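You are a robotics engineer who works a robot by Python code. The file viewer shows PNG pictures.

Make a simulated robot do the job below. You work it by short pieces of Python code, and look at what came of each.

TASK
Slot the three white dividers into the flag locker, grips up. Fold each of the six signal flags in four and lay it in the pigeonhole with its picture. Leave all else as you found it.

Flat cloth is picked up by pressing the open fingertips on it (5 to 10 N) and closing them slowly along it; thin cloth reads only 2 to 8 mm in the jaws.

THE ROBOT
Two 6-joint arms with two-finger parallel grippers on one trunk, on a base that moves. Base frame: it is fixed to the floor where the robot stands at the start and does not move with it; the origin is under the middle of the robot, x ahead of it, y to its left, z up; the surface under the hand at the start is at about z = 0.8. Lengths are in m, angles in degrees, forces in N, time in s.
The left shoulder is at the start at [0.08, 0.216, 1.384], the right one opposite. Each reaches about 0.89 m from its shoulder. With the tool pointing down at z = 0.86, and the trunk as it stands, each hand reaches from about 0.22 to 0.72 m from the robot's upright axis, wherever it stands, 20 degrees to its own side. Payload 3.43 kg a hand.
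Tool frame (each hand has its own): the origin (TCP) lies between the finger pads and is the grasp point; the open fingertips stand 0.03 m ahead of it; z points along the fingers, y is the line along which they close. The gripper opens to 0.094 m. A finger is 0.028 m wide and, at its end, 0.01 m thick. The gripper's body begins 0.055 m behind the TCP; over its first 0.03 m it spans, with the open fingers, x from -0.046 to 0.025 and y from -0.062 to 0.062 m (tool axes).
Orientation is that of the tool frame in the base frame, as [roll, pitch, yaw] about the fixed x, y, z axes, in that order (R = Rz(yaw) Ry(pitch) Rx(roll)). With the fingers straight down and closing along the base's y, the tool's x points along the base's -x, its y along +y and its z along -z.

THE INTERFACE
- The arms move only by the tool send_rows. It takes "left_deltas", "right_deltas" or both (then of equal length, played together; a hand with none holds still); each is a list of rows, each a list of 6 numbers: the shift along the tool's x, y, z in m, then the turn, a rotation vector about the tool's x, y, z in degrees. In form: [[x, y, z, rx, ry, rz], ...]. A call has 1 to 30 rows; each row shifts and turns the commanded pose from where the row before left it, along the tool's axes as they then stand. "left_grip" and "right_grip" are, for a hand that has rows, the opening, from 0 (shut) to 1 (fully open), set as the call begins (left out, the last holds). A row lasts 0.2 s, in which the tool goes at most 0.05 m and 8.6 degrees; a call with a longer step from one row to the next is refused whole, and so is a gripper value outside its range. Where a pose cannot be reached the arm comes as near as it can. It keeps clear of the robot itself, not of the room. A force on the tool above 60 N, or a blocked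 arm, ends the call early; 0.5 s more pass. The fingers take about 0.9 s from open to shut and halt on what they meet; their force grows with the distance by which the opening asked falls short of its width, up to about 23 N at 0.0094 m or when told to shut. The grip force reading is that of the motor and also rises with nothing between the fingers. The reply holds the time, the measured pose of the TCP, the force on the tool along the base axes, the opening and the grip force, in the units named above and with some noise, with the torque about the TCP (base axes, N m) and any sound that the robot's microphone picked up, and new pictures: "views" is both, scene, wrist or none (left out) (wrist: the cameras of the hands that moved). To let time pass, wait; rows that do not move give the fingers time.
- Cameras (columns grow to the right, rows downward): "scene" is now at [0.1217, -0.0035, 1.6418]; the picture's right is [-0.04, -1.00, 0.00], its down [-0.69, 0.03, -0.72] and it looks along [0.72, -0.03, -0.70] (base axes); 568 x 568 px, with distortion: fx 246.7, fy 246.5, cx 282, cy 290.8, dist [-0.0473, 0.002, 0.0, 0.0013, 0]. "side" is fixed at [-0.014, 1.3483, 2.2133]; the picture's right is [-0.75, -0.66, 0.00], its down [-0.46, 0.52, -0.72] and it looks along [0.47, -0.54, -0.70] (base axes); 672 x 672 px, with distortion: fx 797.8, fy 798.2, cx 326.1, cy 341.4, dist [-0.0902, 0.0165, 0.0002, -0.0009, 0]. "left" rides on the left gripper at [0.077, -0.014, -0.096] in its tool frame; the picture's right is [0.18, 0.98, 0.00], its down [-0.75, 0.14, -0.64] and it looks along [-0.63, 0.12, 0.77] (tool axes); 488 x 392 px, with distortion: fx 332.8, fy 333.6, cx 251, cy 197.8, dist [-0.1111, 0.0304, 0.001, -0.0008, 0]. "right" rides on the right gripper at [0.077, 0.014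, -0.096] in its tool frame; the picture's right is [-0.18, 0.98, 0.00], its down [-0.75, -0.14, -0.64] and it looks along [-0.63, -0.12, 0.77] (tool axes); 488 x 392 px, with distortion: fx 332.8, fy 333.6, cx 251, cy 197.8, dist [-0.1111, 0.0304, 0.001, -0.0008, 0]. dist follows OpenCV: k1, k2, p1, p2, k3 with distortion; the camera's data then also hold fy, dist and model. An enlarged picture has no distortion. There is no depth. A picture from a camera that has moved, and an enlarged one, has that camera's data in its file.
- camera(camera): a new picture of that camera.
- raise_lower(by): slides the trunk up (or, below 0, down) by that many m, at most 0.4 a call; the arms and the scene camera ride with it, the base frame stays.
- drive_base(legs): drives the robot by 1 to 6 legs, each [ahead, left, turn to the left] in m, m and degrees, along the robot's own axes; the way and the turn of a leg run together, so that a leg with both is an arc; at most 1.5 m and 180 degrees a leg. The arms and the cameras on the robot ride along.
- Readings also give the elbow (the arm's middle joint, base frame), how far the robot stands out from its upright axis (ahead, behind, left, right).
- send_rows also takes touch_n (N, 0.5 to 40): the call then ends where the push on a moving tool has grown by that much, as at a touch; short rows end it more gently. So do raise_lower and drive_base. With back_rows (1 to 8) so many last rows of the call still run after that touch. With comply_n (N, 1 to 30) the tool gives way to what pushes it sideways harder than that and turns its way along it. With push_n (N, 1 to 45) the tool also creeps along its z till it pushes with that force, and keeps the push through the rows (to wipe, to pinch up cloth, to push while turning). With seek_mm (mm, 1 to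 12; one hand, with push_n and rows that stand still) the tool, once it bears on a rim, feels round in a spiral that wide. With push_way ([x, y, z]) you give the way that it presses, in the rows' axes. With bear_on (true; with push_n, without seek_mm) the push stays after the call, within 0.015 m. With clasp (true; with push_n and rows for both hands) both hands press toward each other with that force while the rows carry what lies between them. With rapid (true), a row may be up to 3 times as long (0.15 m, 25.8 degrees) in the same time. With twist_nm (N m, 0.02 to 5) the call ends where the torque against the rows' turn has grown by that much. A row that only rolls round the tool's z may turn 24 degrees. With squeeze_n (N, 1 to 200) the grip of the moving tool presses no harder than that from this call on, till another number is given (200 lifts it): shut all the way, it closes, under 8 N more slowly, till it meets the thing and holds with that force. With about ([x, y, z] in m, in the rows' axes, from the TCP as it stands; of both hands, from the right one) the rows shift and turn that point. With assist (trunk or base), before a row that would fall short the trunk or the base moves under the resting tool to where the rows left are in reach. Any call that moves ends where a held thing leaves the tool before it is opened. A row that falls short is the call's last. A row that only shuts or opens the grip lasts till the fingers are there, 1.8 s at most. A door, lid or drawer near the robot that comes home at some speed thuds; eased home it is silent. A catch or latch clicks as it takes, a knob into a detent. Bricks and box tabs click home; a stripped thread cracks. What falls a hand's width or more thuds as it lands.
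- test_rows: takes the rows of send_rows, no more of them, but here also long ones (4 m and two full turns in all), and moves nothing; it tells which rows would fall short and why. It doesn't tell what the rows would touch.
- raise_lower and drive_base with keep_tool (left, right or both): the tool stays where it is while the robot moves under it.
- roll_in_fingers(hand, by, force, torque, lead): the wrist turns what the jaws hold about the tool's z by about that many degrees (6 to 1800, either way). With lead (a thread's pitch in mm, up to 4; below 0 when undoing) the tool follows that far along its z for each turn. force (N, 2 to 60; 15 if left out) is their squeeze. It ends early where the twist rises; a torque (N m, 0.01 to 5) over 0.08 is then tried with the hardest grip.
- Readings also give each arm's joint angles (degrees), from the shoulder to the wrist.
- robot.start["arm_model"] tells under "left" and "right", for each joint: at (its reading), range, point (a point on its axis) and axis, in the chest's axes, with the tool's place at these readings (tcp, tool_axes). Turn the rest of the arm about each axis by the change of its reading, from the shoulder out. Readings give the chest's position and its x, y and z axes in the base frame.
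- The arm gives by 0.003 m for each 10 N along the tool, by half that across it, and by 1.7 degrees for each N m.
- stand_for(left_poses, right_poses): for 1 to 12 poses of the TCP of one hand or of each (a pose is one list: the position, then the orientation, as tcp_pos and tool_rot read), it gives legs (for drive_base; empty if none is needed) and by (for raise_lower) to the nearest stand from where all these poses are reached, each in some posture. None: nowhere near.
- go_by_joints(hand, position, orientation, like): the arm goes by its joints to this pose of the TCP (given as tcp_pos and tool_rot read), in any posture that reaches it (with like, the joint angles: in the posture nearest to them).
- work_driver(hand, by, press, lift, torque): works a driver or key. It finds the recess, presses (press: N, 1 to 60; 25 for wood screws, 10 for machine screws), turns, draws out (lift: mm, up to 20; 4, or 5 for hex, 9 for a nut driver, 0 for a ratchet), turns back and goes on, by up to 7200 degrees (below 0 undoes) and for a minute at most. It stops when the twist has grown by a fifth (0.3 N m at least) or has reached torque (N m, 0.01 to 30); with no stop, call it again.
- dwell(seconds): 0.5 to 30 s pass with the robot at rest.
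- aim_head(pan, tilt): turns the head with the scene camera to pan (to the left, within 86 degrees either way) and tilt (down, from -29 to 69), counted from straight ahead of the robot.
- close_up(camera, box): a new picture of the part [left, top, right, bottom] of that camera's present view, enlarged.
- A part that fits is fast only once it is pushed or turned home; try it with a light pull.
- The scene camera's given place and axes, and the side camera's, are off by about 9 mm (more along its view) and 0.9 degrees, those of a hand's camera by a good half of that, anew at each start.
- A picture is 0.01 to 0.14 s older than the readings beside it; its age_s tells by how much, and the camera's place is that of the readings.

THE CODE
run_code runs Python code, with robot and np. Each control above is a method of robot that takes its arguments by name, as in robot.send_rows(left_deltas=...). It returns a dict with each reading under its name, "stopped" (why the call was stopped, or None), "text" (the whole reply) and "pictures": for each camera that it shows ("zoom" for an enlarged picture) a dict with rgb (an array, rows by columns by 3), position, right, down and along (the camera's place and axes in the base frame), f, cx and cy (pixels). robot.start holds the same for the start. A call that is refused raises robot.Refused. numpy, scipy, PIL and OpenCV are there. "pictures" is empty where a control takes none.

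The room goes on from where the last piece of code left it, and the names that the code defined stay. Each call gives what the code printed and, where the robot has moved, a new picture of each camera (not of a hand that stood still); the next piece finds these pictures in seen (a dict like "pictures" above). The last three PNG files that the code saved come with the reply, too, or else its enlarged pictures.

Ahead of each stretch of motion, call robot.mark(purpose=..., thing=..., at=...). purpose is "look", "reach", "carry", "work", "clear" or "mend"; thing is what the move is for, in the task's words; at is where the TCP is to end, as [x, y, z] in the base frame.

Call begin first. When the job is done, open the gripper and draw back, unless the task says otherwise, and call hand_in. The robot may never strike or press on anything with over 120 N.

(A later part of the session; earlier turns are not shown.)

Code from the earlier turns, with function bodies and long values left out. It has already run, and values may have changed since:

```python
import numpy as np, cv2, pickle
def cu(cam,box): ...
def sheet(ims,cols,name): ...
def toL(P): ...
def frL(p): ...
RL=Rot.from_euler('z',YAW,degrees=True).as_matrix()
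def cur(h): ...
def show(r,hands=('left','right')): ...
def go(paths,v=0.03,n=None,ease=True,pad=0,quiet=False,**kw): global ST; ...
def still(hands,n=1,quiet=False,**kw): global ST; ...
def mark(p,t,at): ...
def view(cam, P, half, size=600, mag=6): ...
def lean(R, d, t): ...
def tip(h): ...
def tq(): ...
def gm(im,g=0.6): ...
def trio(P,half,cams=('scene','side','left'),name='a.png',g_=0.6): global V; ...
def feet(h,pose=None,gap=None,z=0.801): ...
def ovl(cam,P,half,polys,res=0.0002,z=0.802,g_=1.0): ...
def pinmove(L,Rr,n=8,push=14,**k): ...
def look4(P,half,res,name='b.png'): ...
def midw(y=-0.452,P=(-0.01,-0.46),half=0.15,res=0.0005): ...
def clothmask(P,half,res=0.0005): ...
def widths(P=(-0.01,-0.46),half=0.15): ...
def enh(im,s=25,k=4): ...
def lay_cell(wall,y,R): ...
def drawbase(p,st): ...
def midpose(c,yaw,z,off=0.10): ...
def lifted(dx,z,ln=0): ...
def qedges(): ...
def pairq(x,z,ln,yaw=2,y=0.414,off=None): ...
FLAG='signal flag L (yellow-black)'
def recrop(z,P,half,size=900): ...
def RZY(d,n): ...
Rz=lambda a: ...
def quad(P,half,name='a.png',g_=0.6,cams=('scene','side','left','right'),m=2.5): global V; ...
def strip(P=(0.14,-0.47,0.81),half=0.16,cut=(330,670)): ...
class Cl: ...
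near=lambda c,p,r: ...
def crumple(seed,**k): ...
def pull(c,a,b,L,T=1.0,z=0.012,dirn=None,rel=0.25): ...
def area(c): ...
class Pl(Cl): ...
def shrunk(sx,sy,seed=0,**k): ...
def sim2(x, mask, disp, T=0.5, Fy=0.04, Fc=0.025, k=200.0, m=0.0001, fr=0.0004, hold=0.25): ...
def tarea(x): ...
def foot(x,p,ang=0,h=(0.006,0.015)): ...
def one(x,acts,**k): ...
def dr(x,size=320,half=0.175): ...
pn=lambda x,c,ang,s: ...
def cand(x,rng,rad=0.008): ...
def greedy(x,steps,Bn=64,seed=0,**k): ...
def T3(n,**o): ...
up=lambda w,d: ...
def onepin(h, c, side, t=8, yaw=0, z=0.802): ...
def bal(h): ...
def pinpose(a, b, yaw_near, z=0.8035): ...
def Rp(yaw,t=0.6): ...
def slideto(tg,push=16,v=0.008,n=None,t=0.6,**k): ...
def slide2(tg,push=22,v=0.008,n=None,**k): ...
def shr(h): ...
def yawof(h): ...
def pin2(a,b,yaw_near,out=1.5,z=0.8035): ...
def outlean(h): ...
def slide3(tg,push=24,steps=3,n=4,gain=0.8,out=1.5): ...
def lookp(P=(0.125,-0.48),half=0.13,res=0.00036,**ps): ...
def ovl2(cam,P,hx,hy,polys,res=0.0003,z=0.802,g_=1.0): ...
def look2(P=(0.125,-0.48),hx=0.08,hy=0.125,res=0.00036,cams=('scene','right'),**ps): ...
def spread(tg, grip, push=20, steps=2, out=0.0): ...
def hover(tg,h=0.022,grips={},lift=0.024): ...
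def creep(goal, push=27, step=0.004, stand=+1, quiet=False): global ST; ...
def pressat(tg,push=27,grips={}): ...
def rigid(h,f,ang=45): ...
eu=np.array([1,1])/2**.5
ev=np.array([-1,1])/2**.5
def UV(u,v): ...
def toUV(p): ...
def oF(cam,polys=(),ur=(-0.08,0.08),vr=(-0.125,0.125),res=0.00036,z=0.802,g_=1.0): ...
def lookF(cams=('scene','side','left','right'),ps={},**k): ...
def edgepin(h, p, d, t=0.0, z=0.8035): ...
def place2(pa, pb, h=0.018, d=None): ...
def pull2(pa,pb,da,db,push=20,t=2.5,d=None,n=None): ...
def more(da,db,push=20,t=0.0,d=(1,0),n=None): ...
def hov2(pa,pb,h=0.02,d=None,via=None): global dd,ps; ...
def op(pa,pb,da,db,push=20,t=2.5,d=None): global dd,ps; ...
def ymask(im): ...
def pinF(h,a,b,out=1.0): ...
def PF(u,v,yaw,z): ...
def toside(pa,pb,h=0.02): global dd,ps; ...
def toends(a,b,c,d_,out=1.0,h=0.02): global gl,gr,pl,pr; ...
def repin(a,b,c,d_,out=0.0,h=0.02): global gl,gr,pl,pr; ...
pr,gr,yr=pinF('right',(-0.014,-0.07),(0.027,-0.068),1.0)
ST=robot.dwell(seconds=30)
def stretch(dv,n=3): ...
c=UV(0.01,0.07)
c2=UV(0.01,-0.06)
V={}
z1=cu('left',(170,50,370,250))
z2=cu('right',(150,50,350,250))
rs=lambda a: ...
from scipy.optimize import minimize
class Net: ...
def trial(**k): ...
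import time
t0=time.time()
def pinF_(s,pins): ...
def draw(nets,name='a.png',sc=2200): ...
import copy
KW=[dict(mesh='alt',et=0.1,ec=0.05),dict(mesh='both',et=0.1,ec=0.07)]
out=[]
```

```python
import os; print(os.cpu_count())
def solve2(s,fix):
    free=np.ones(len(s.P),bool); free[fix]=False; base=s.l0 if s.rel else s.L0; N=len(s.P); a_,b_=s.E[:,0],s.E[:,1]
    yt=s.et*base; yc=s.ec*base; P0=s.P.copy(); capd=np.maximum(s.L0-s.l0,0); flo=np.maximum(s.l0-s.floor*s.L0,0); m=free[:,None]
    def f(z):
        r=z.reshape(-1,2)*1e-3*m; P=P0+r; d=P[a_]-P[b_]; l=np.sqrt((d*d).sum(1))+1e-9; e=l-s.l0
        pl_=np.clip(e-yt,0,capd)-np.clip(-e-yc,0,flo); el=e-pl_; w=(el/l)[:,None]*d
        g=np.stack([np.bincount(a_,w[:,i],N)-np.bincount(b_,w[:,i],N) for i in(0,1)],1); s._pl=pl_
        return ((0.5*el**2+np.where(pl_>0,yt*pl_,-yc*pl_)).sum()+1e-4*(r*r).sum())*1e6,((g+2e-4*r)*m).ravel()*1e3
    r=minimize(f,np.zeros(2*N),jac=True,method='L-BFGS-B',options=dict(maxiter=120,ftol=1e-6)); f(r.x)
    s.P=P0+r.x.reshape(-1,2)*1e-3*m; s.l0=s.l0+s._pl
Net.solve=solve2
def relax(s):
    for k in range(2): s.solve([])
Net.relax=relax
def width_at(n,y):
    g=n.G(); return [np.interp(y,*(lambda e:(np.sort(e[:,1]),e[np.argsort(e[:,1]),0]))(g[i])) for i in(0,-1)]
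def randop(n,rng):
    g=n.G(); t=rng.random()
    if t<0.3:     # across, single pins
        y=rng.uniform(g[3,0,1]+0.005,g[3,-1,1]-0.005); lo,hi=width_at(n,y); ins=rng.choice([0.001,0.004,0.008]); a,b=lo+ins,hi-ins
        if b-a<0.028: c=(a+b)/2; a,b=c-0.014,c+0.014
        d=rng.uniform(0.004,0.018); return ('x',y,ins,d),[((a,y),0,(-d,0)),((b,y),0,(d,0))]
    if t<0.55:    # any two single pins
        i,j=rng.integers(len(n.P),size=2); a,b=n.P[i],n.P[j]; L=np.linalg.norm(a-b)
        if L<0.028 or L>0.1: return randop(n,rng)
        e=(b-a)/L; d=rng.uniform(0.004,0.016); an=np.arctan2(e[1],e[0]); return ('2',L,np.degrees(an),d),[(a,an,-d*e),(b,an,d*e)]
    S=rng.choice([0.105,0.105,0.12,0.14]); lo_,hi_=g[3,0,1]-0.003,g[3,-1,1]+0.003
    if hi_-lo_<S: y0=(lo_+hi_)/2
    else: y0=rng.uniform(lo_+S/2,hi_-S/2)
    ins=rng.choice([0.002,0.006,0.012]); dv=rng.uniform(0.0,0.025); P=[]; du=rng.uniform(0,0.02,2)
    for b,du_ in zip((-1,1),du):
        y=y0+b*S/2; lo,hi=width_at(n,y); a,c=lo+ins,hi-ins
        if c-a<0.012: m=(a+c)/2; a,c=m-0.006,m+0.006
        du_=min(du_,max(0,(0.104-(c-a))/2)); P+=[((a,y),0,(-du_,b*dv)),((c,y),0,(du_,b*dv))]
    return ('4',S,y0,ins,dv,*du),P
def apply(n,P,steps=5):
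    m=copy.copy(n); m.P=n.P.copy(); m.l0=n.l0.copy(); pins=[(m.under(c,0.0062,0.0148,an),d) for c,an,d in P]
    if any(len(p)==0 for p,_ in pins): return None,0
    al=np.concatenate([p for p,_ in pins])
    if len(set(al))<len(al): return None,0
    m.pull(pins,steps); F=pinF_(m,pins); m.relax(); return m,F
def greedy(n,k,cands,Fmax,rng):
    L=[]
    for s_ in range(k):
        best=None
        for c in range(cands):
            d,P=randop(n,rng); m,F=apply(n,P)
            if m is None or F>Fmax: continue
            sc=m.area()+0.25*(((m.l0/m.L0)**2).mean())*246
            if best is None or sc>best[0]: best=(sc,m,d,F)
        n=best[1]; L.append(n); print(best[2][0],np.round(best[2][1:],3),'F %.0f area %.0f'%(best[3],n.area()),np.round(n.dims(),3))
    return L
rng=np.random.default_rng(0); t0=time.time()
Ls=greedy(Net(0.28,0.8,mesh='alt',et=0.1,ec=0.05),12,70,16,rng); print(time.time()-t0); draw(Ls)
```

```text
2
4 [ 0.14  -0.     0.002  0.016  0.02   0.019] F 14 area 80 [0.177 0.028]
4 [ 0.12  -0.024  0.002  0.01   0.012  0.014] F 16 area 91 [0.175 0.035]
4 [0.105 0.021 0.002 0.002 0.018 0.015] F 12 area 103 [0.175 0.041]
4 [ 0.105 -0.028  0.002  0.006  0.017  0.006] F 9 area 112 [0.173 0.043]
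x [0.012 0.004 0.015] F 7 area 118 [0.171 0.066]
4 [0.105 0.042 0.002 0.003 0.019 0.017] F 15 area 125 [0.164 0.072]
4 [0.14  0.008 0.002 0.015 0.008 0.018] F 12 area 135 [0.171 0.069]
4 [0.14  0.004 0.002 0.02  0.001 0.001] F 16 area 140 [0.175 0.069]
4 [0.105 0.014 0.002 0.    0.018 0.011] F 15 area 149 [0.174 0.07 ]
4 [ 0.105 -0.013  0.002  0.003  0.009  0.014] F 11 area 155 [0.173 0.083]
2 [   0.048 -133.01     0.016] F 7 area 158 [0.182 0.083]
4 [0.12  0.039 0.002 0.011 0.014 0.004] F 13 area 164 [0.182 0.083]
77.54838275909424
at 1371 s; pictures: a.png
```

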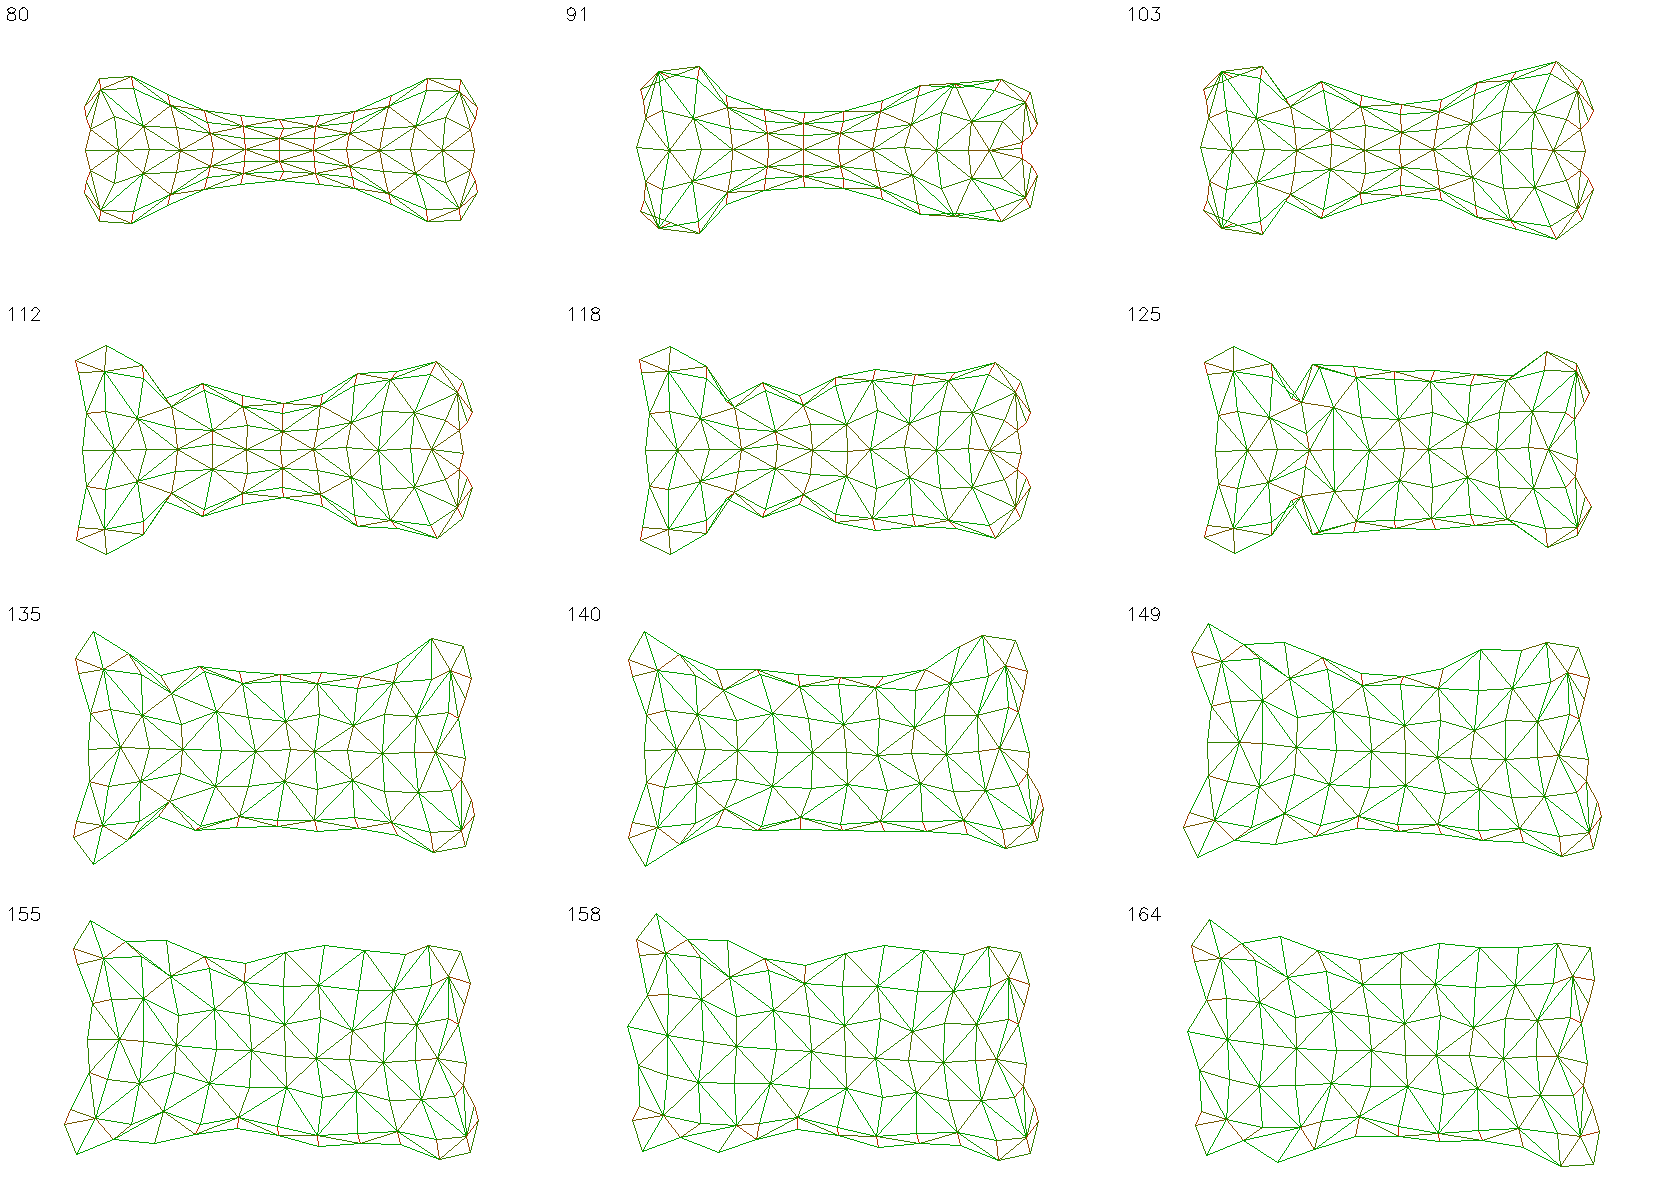

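```python
def level(h,want=0.0,push=22,tol=0.12):
    # turn about the fingertips' middle till the two tips stand level
    for i in range(2):
        p,R=cur(h); e=RL.T@R[:,1]; s=np.sign(e[:2]@eu) if abs(e[:2]@eu)>0.5 else np.sign(e[:2]@ev); t=np.degrees(s*e[2])-want
        if abs(t)<tol: break
        Rn=lean(R,-s*e[:2],float(np.clip(1.3*t,-1.2,1.2))); go({h:[(p+0.03*R[:,2]-0.03*Rn[:,2],Rn)]},n=1,push_n=push,quiet=True)
    bal(h)
ul,vl=toUV(tip('left')); ur,vr_=toUV(tip('right')); print(ul,vl,ur,vr_)
a=PF(0.005,vl+0.005,-45,0.806); b=PF(0.003,vr_-0.006,135,0.8035)
mark('mend',FLAG,toL(b[0]))
go({'left':[a],'right':[b]},n=4,quiet=True)
still(['right'],4,push_n=22,quiet=True); bal('right'); level('right')
for g in(0.17,0.33,0.5): still(['right'],2,push_n=22,quiet=True,right_grip=g); bal('right')
lookF(vr=(-0.15,0.13),ur=(-0.06,0.07))
```

```text
0.007745812719198052 0.09213532931259558 0.002804500745460444 -0.10601691228508764
right F [-0.3 -1.1 22. ] load share to the far/left finger -3.30 tilt 0.30 tip [ 0.1218 -0.5524  0.8014] gap 0.0018
right F [-1.  -1.2 21.4] load share to the far/left finger -3.11 tilt 0.00 tip [ 0.1219 -0.5523  0.8014] gap 0.0018
right F [ 0.7  0.9 23.6] load share to the far/left finger -1.36 tilt 0.30 tip [ 0.123  -0.5511  0.8013] gap 0.015
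right F [ 0.6  0.5 21.3] load share to the far/left finger -0.92 tilt 0.00 tip [ 0.1232 -0.5508  0.8013] gap 0.0298
right F [ 1.   2.4 21.6] load share to the far/left finger -0.66 tilt 0.10 tip [ 0.1237 -0.5506  0.8013] gap 0.0452
at 1377 s; pictures: scene, right, left, side, b.png
```

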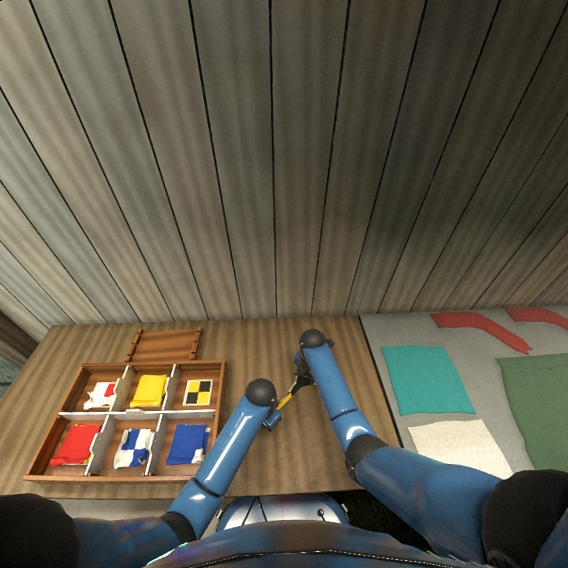

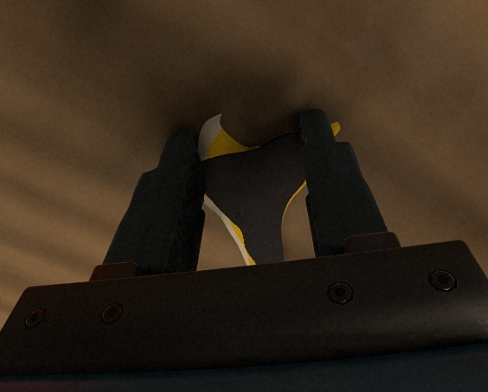

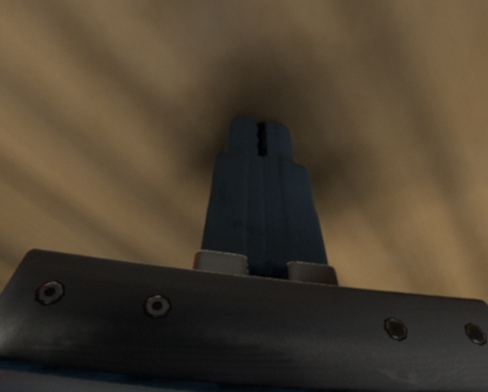

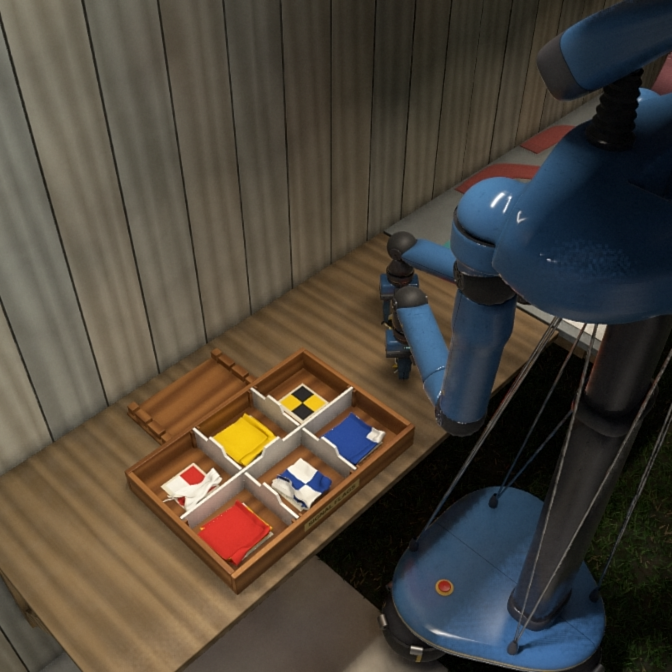

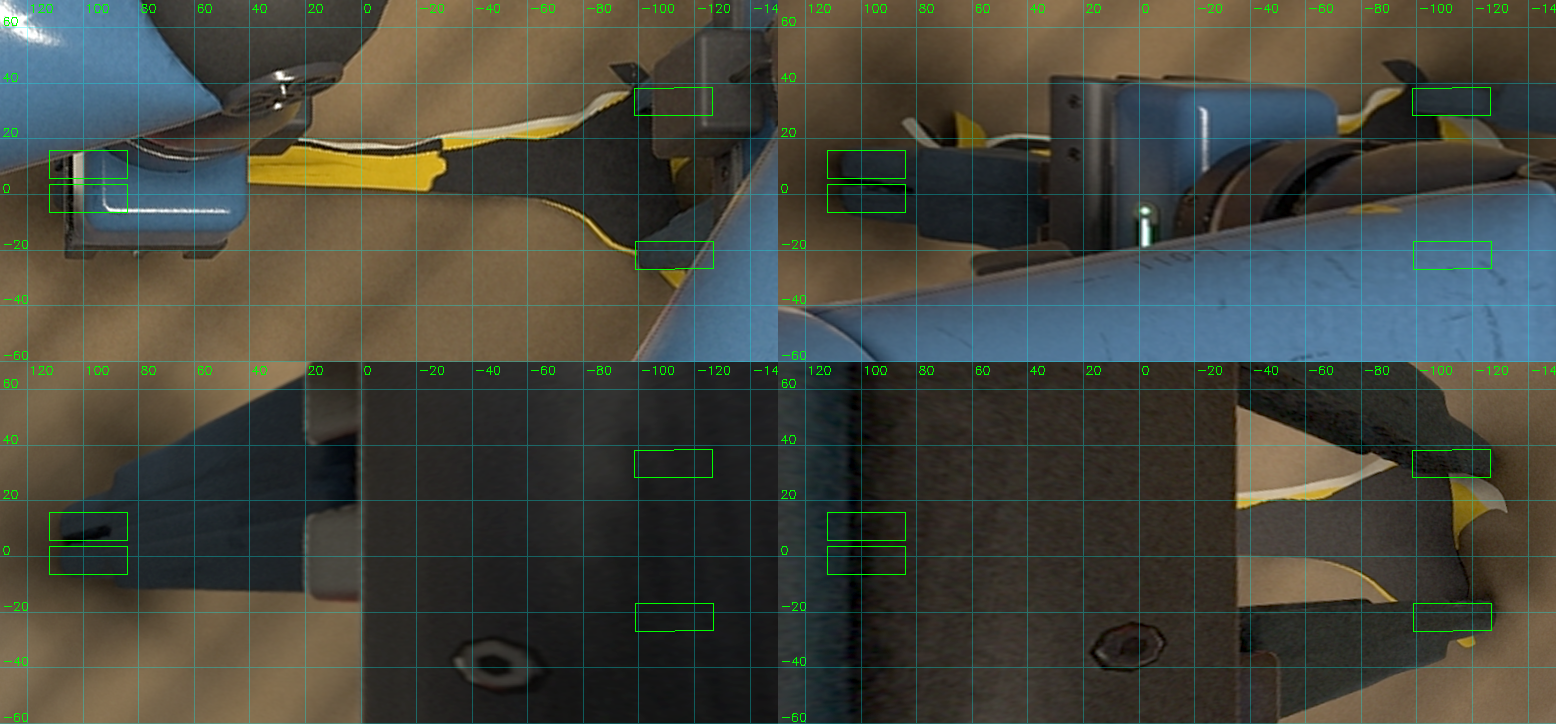

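```python
mark('mend',FLAG,toL(PF(0.008,0.07,-45,0.83)[0]))
go({'left':[PF(0.006,0.088,-45,0.806)]},n=2,quiet=True)
still(['left'],2,quiet=True,left_grip=0.2,squeeze_n=200)
go({'left':[PF(0.006,0.088,-45,0.822),PF(0.008,0.06,-45,0.834)]},v=0.014,quiet=True); show(ST,['left'])
lookF(vr=(-0.15,0.13),ur=(-0.06,0.07))
```

```text
t=1380.8 stop=None H=1.396 base=[0.3746, 0.2048, -3.5]
 left L=[ 0.0026 -0.4271  0.8649] rot=[179.9, 0.4, 132.3] F=[0.0, 0.4, -2.7] gap=0.0192 gf=0.1 J=[-32.1, 2.7, 0.0, 100.0, 0.0, -102.4, -12.1]
left joints allow a turn about the tool's z of: [160.0, -180.0]
at 1381 s; pictures: scene, left, side, b.png
```

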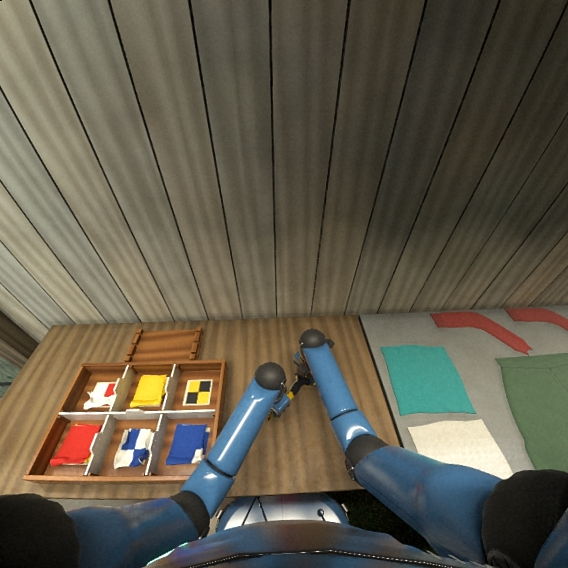

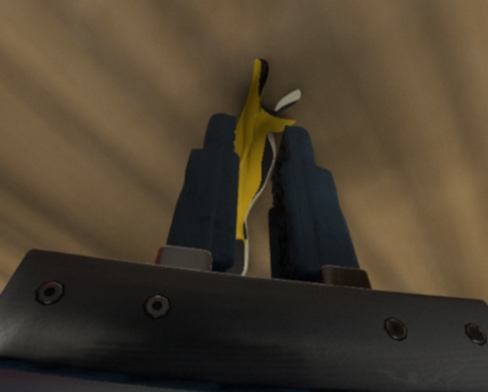

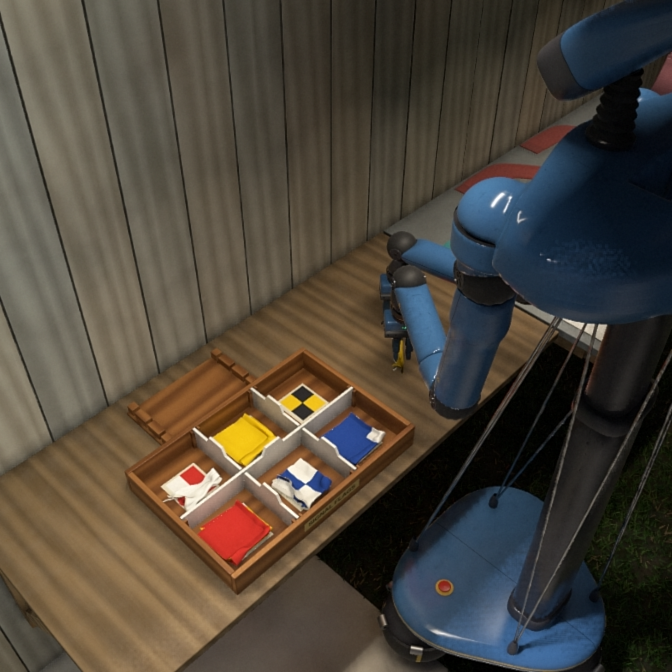

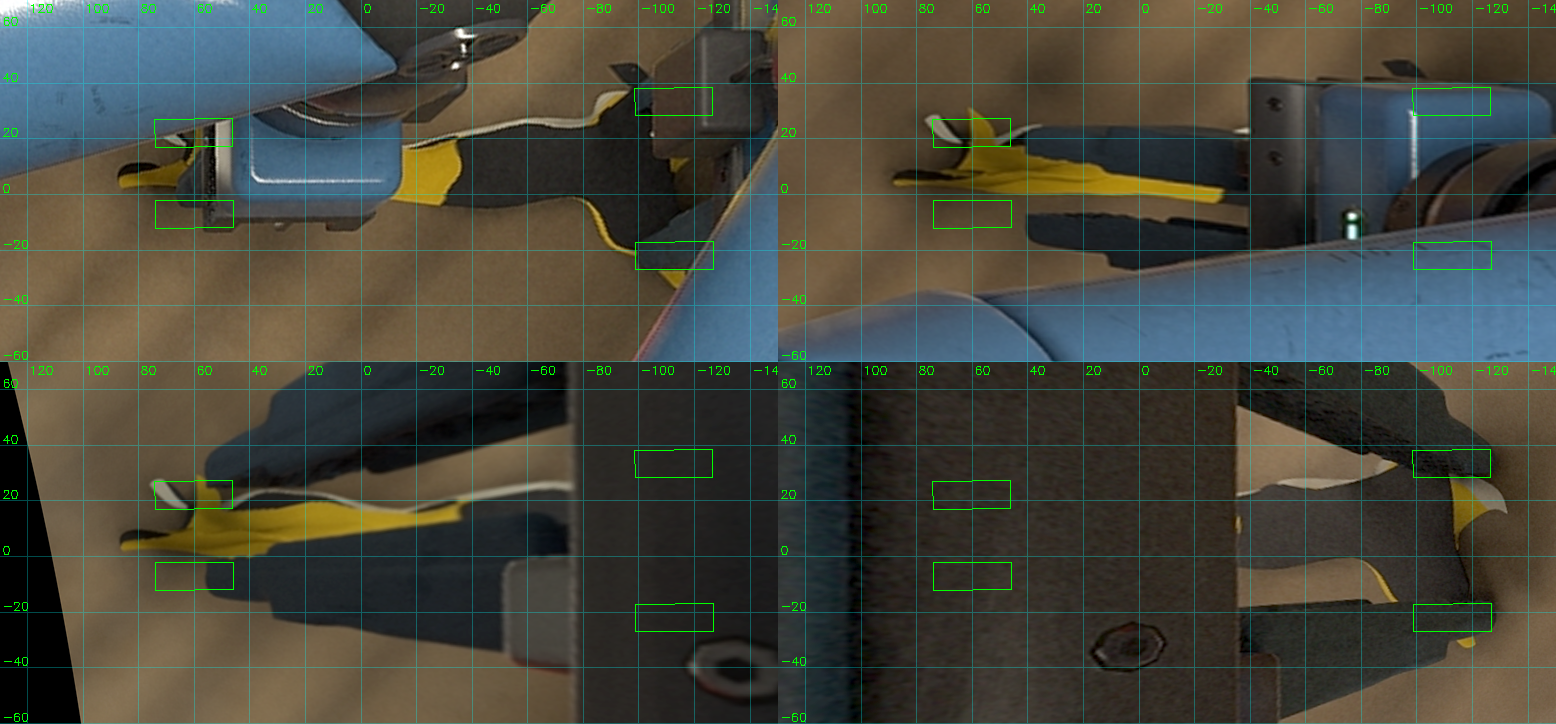

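```python
lookF()
r=robot.camera(camera='scene'); 
from PIL import Image
Image.fromarray(r['pictures']['scene']['rgb']).resize((1136,1136)).save('a.png')
```

```text
at 1381 s; pictures: b.png, a.png
```

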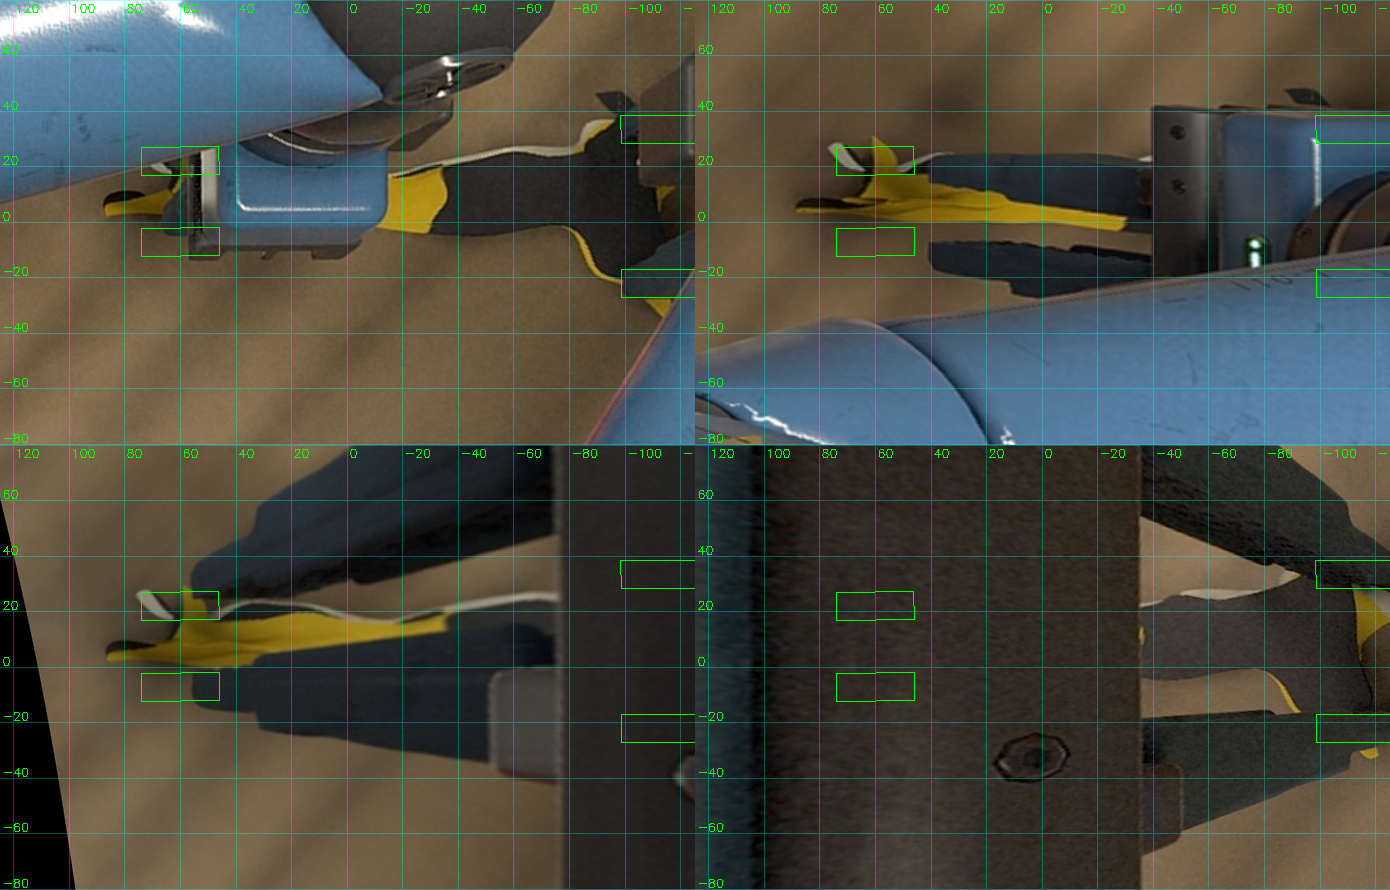

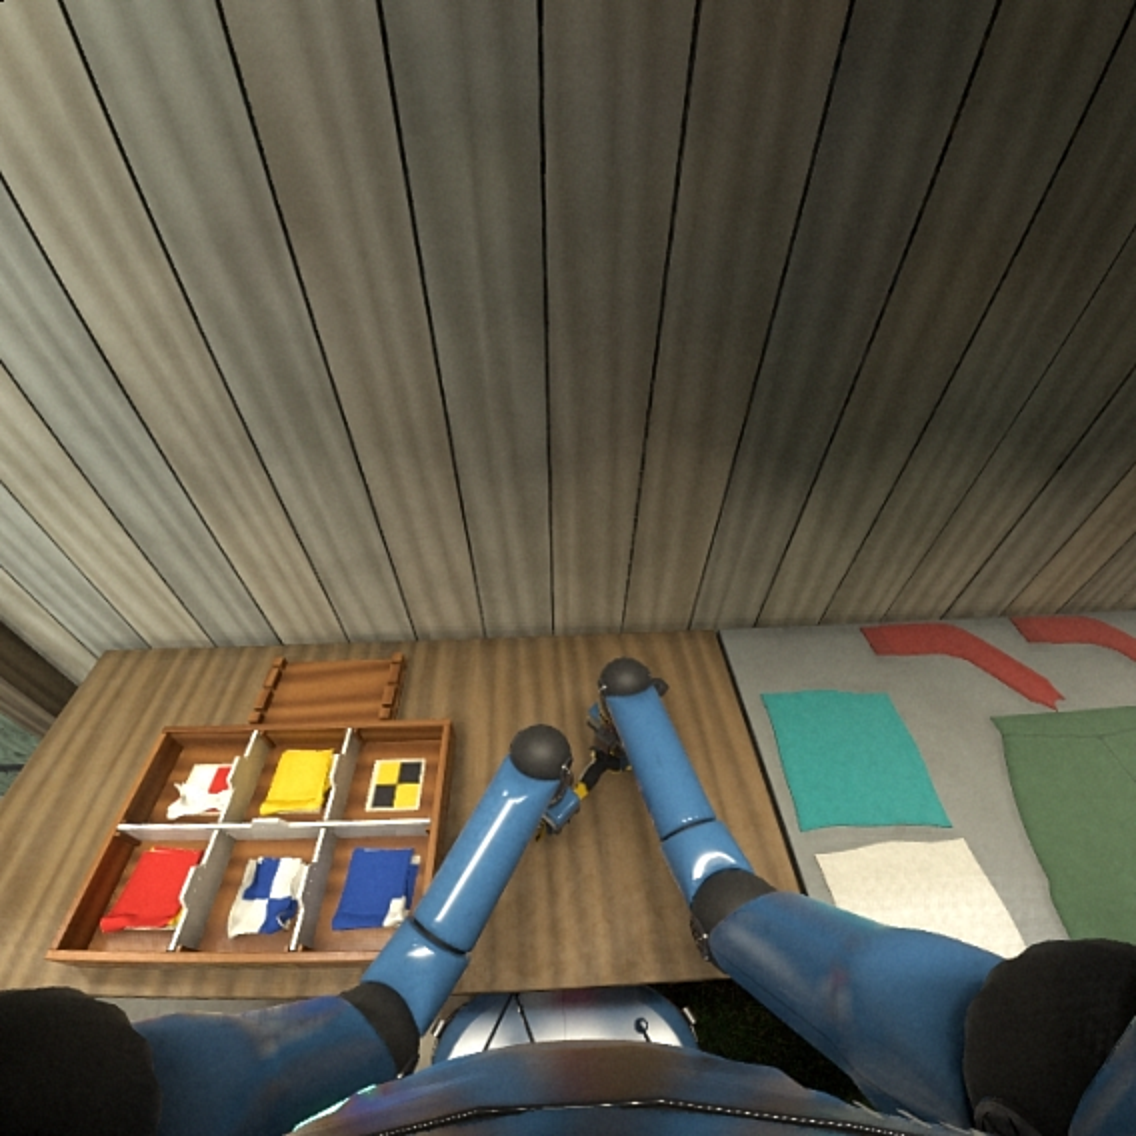

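```python
pl,gl,yl=pinF('left',(-0.0005,0.002),(0.0195,0.002),out=1.0); print(gl*0.094,yl)
mark('mend',FLAG,toL(pl[0]))
go({'left':[up(pl,0.012)]},v=0.02,left_grip=gl,pad=2)
lookF(cams=('left','side'),ps={'left':pl})
```

```text
0.010000000000000004 -44.999999999999986
t=1382.3 stop=None H=1.396 base=[0.3746, 0.2049, -3.5]
 left L=[ 0.0458 -0.4673  0.8448] rot=[-180.0, -0.9, 131.9] F=[-0.2, 1.1, -1.7] gap=0.0102 gf=0.0 J=[-33.7, 12.5, 0.0, 83.9, -0.2, -97.4, -11.0]
left_mean force: [-0.31, 1.8, -2.33]
right_mean force: [0.35, 2.16, 23.65]
left joints allow a turn about the tool's z of: [160.0, -130.0]
at 1382 s; pictures: scene, left, side, b.png
```

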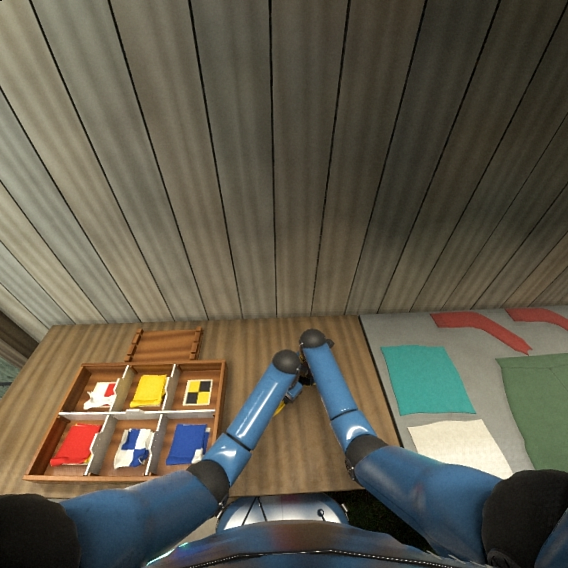

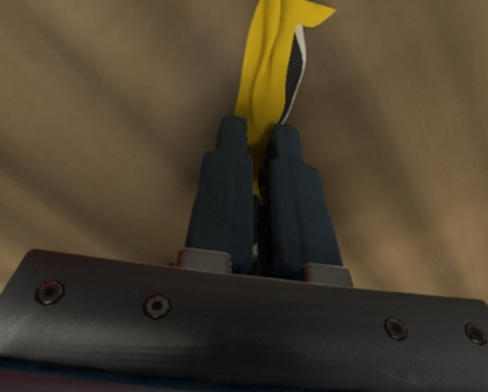

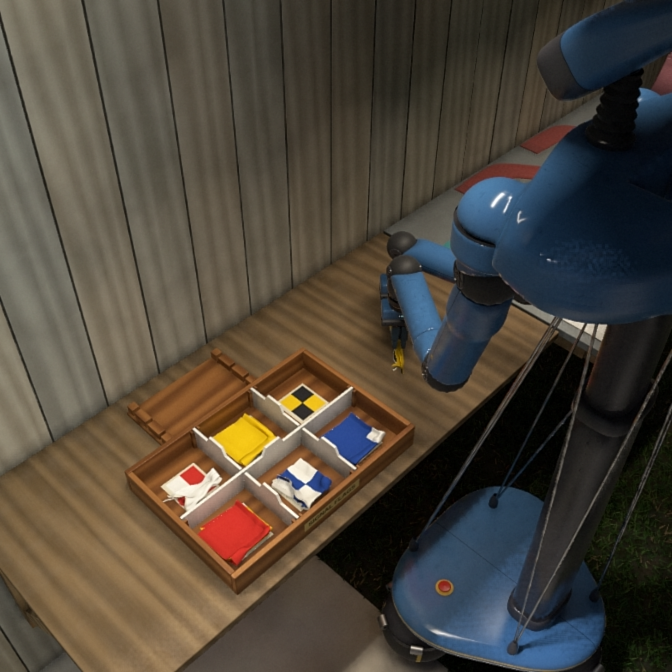

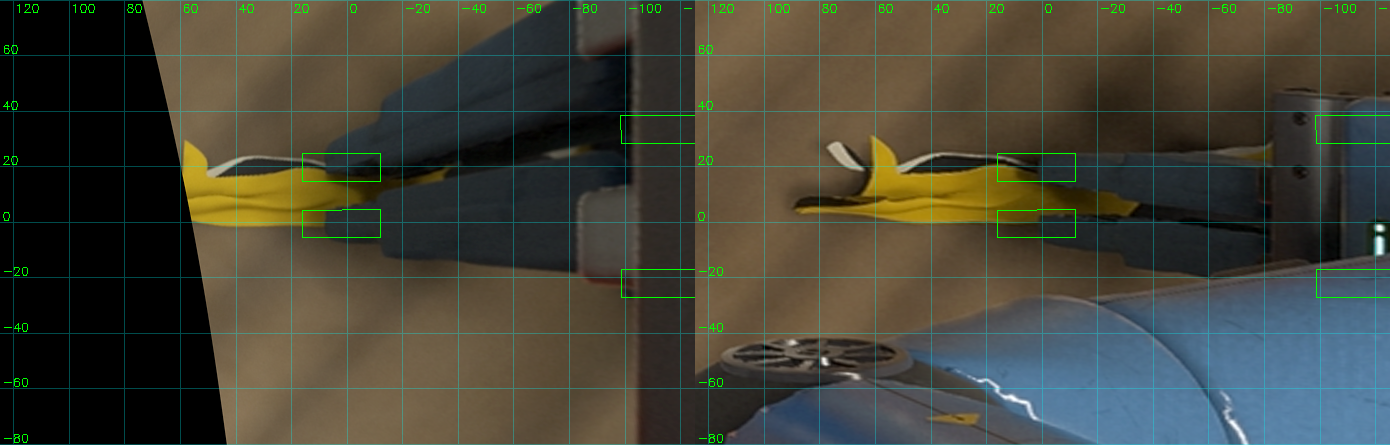

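```python
pl,gl,yl=pinF('left',(-0.0015,0.002),(0.0185,0.002),out=1.0)
mark('mend',FLAG,toL(pl[0]))
go({'left':[pl]},v=0.012,quiet=True)
still(['left'],4,push_n=22,quiet=True); bal('left')
level('left')
for g in (0.024,0.038):
    still(['left'],4,push_n=22,left_grip=g/0.094,quiet=True); bal('left')
lookF()
```

```text
left F [-3.2  6.  22.6] load share to the far/left finger -1.47 tilt -0.20 tip [ 0.0446 -0.4675  0.8011] gap 0.0102
left F [-3.   5.6 22.1] load share to the far/left finger -1.46 tilt -0.30 tip [ 0.0448 -0.4677  0.8011] gap 0.0102
left F [-1.6  4.  22.4] load share to the far/left finger -0.95 tilt -0.10 tip [ 0.0463 -0.4688  0.8011] gap 0.023
left F [-0.3  3.7 22.1] load share to the far/left finger -0.67 tilt -0.00 tip [ 0.0474 -0.469   0.8011] gap 0.0364
at 1388 s; pictures: scene, left, side, b.png
```

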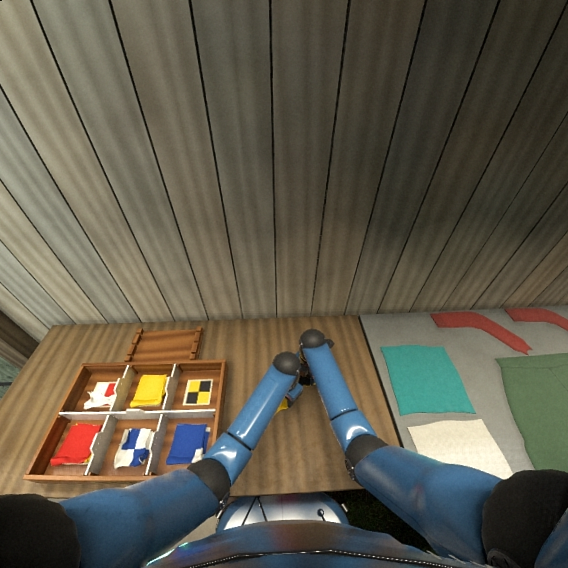

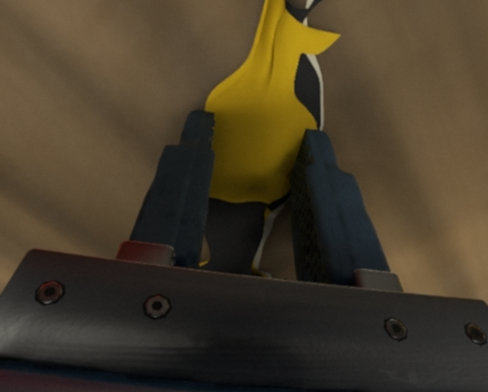

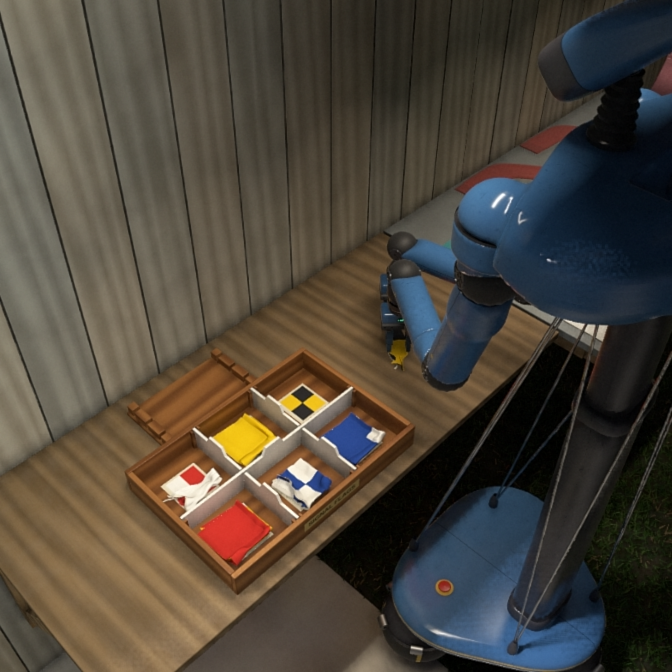

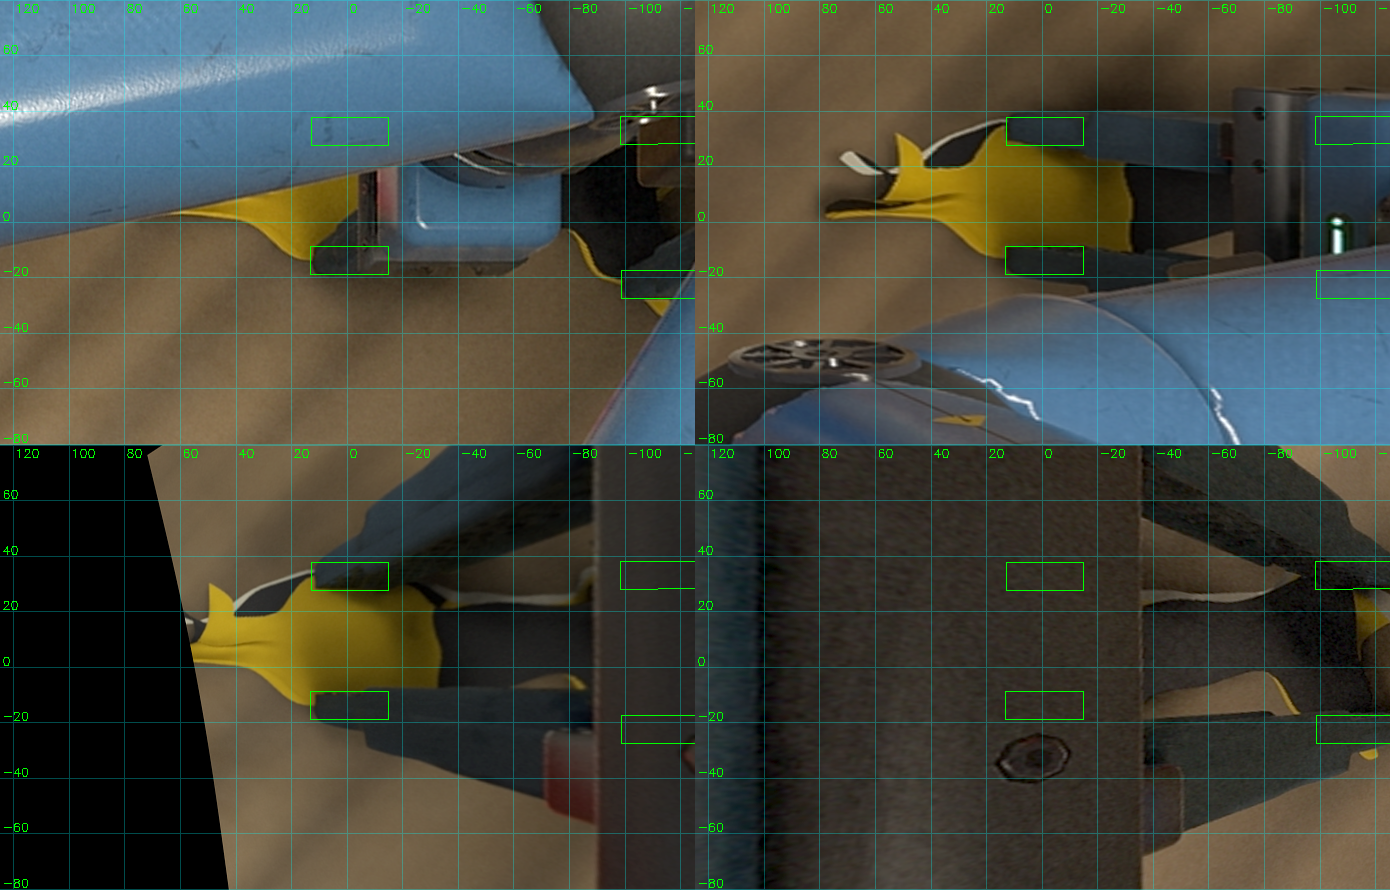

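```python
still(['left'],4,push_n=22,left_grip=0.054/0.094,quiet=True); bal('left'); bal('right')
lookF()
```

```text
left F [ 1.8  3.7 21.8] load share to the far/left finger -0.78 tilt 0.00 tip [ 0.0473 -0.4693  0.801 ] gap 0.0516
right F [ 2.2  1.9 21.6] load share to the far/left finger -0.79 tilt 0.10 tip [ 0.1234 -0.5508  0.8013] gap 0.0456
at 1390 s; pictures: scene, left, side, b.png
```

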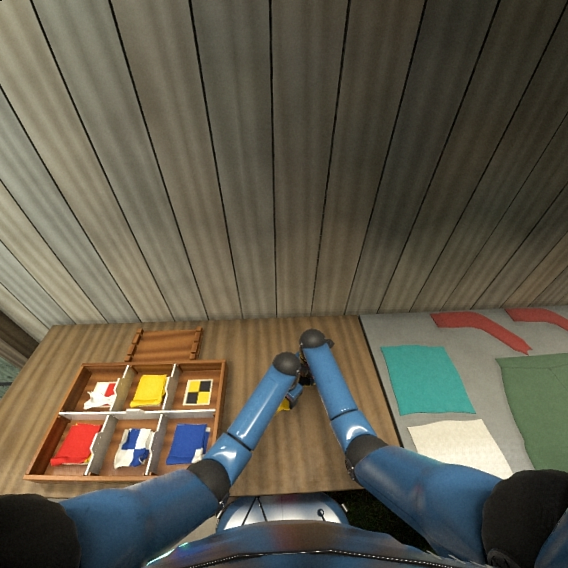

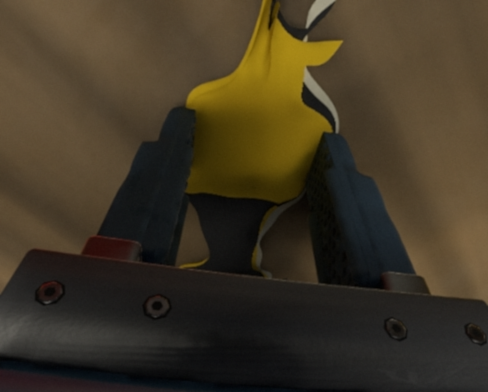

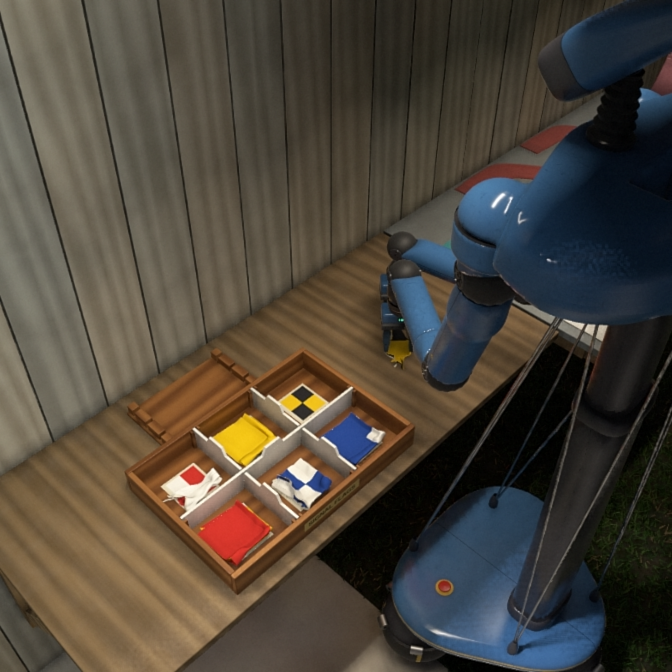

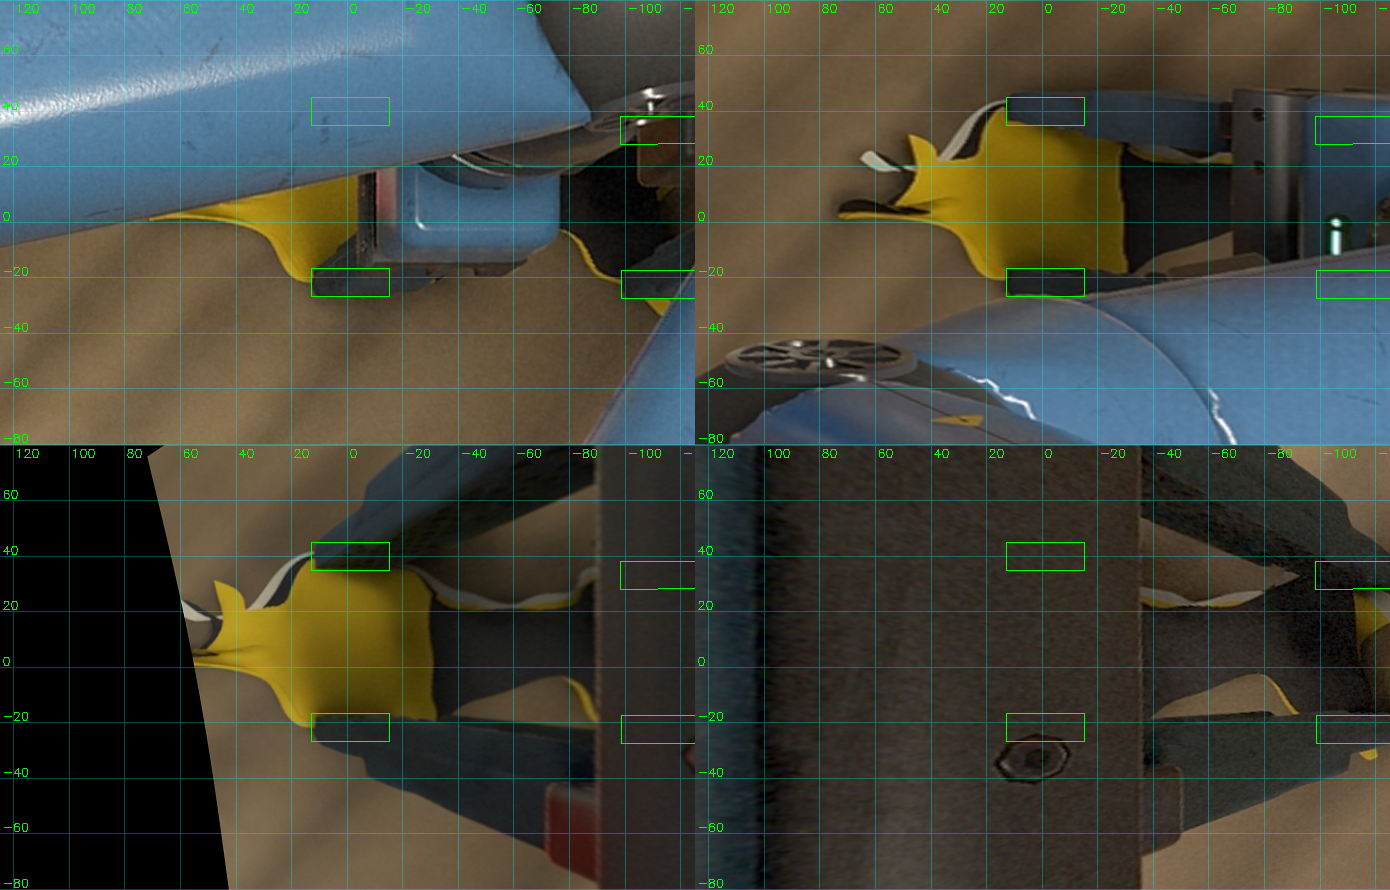

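```python
repin((0.0,0.05),(0.025,0.05),(-0.005,-0.058),(0.02,-0.058),out=1.0,h=0.014)
lookF(ps={'left':pl,'right':pr})
```

```text
spacing [0.005 0.107] -44.999999999999964 135.0000000000001
at 1393 s; pictures: scene, right, left, side, b.png
```

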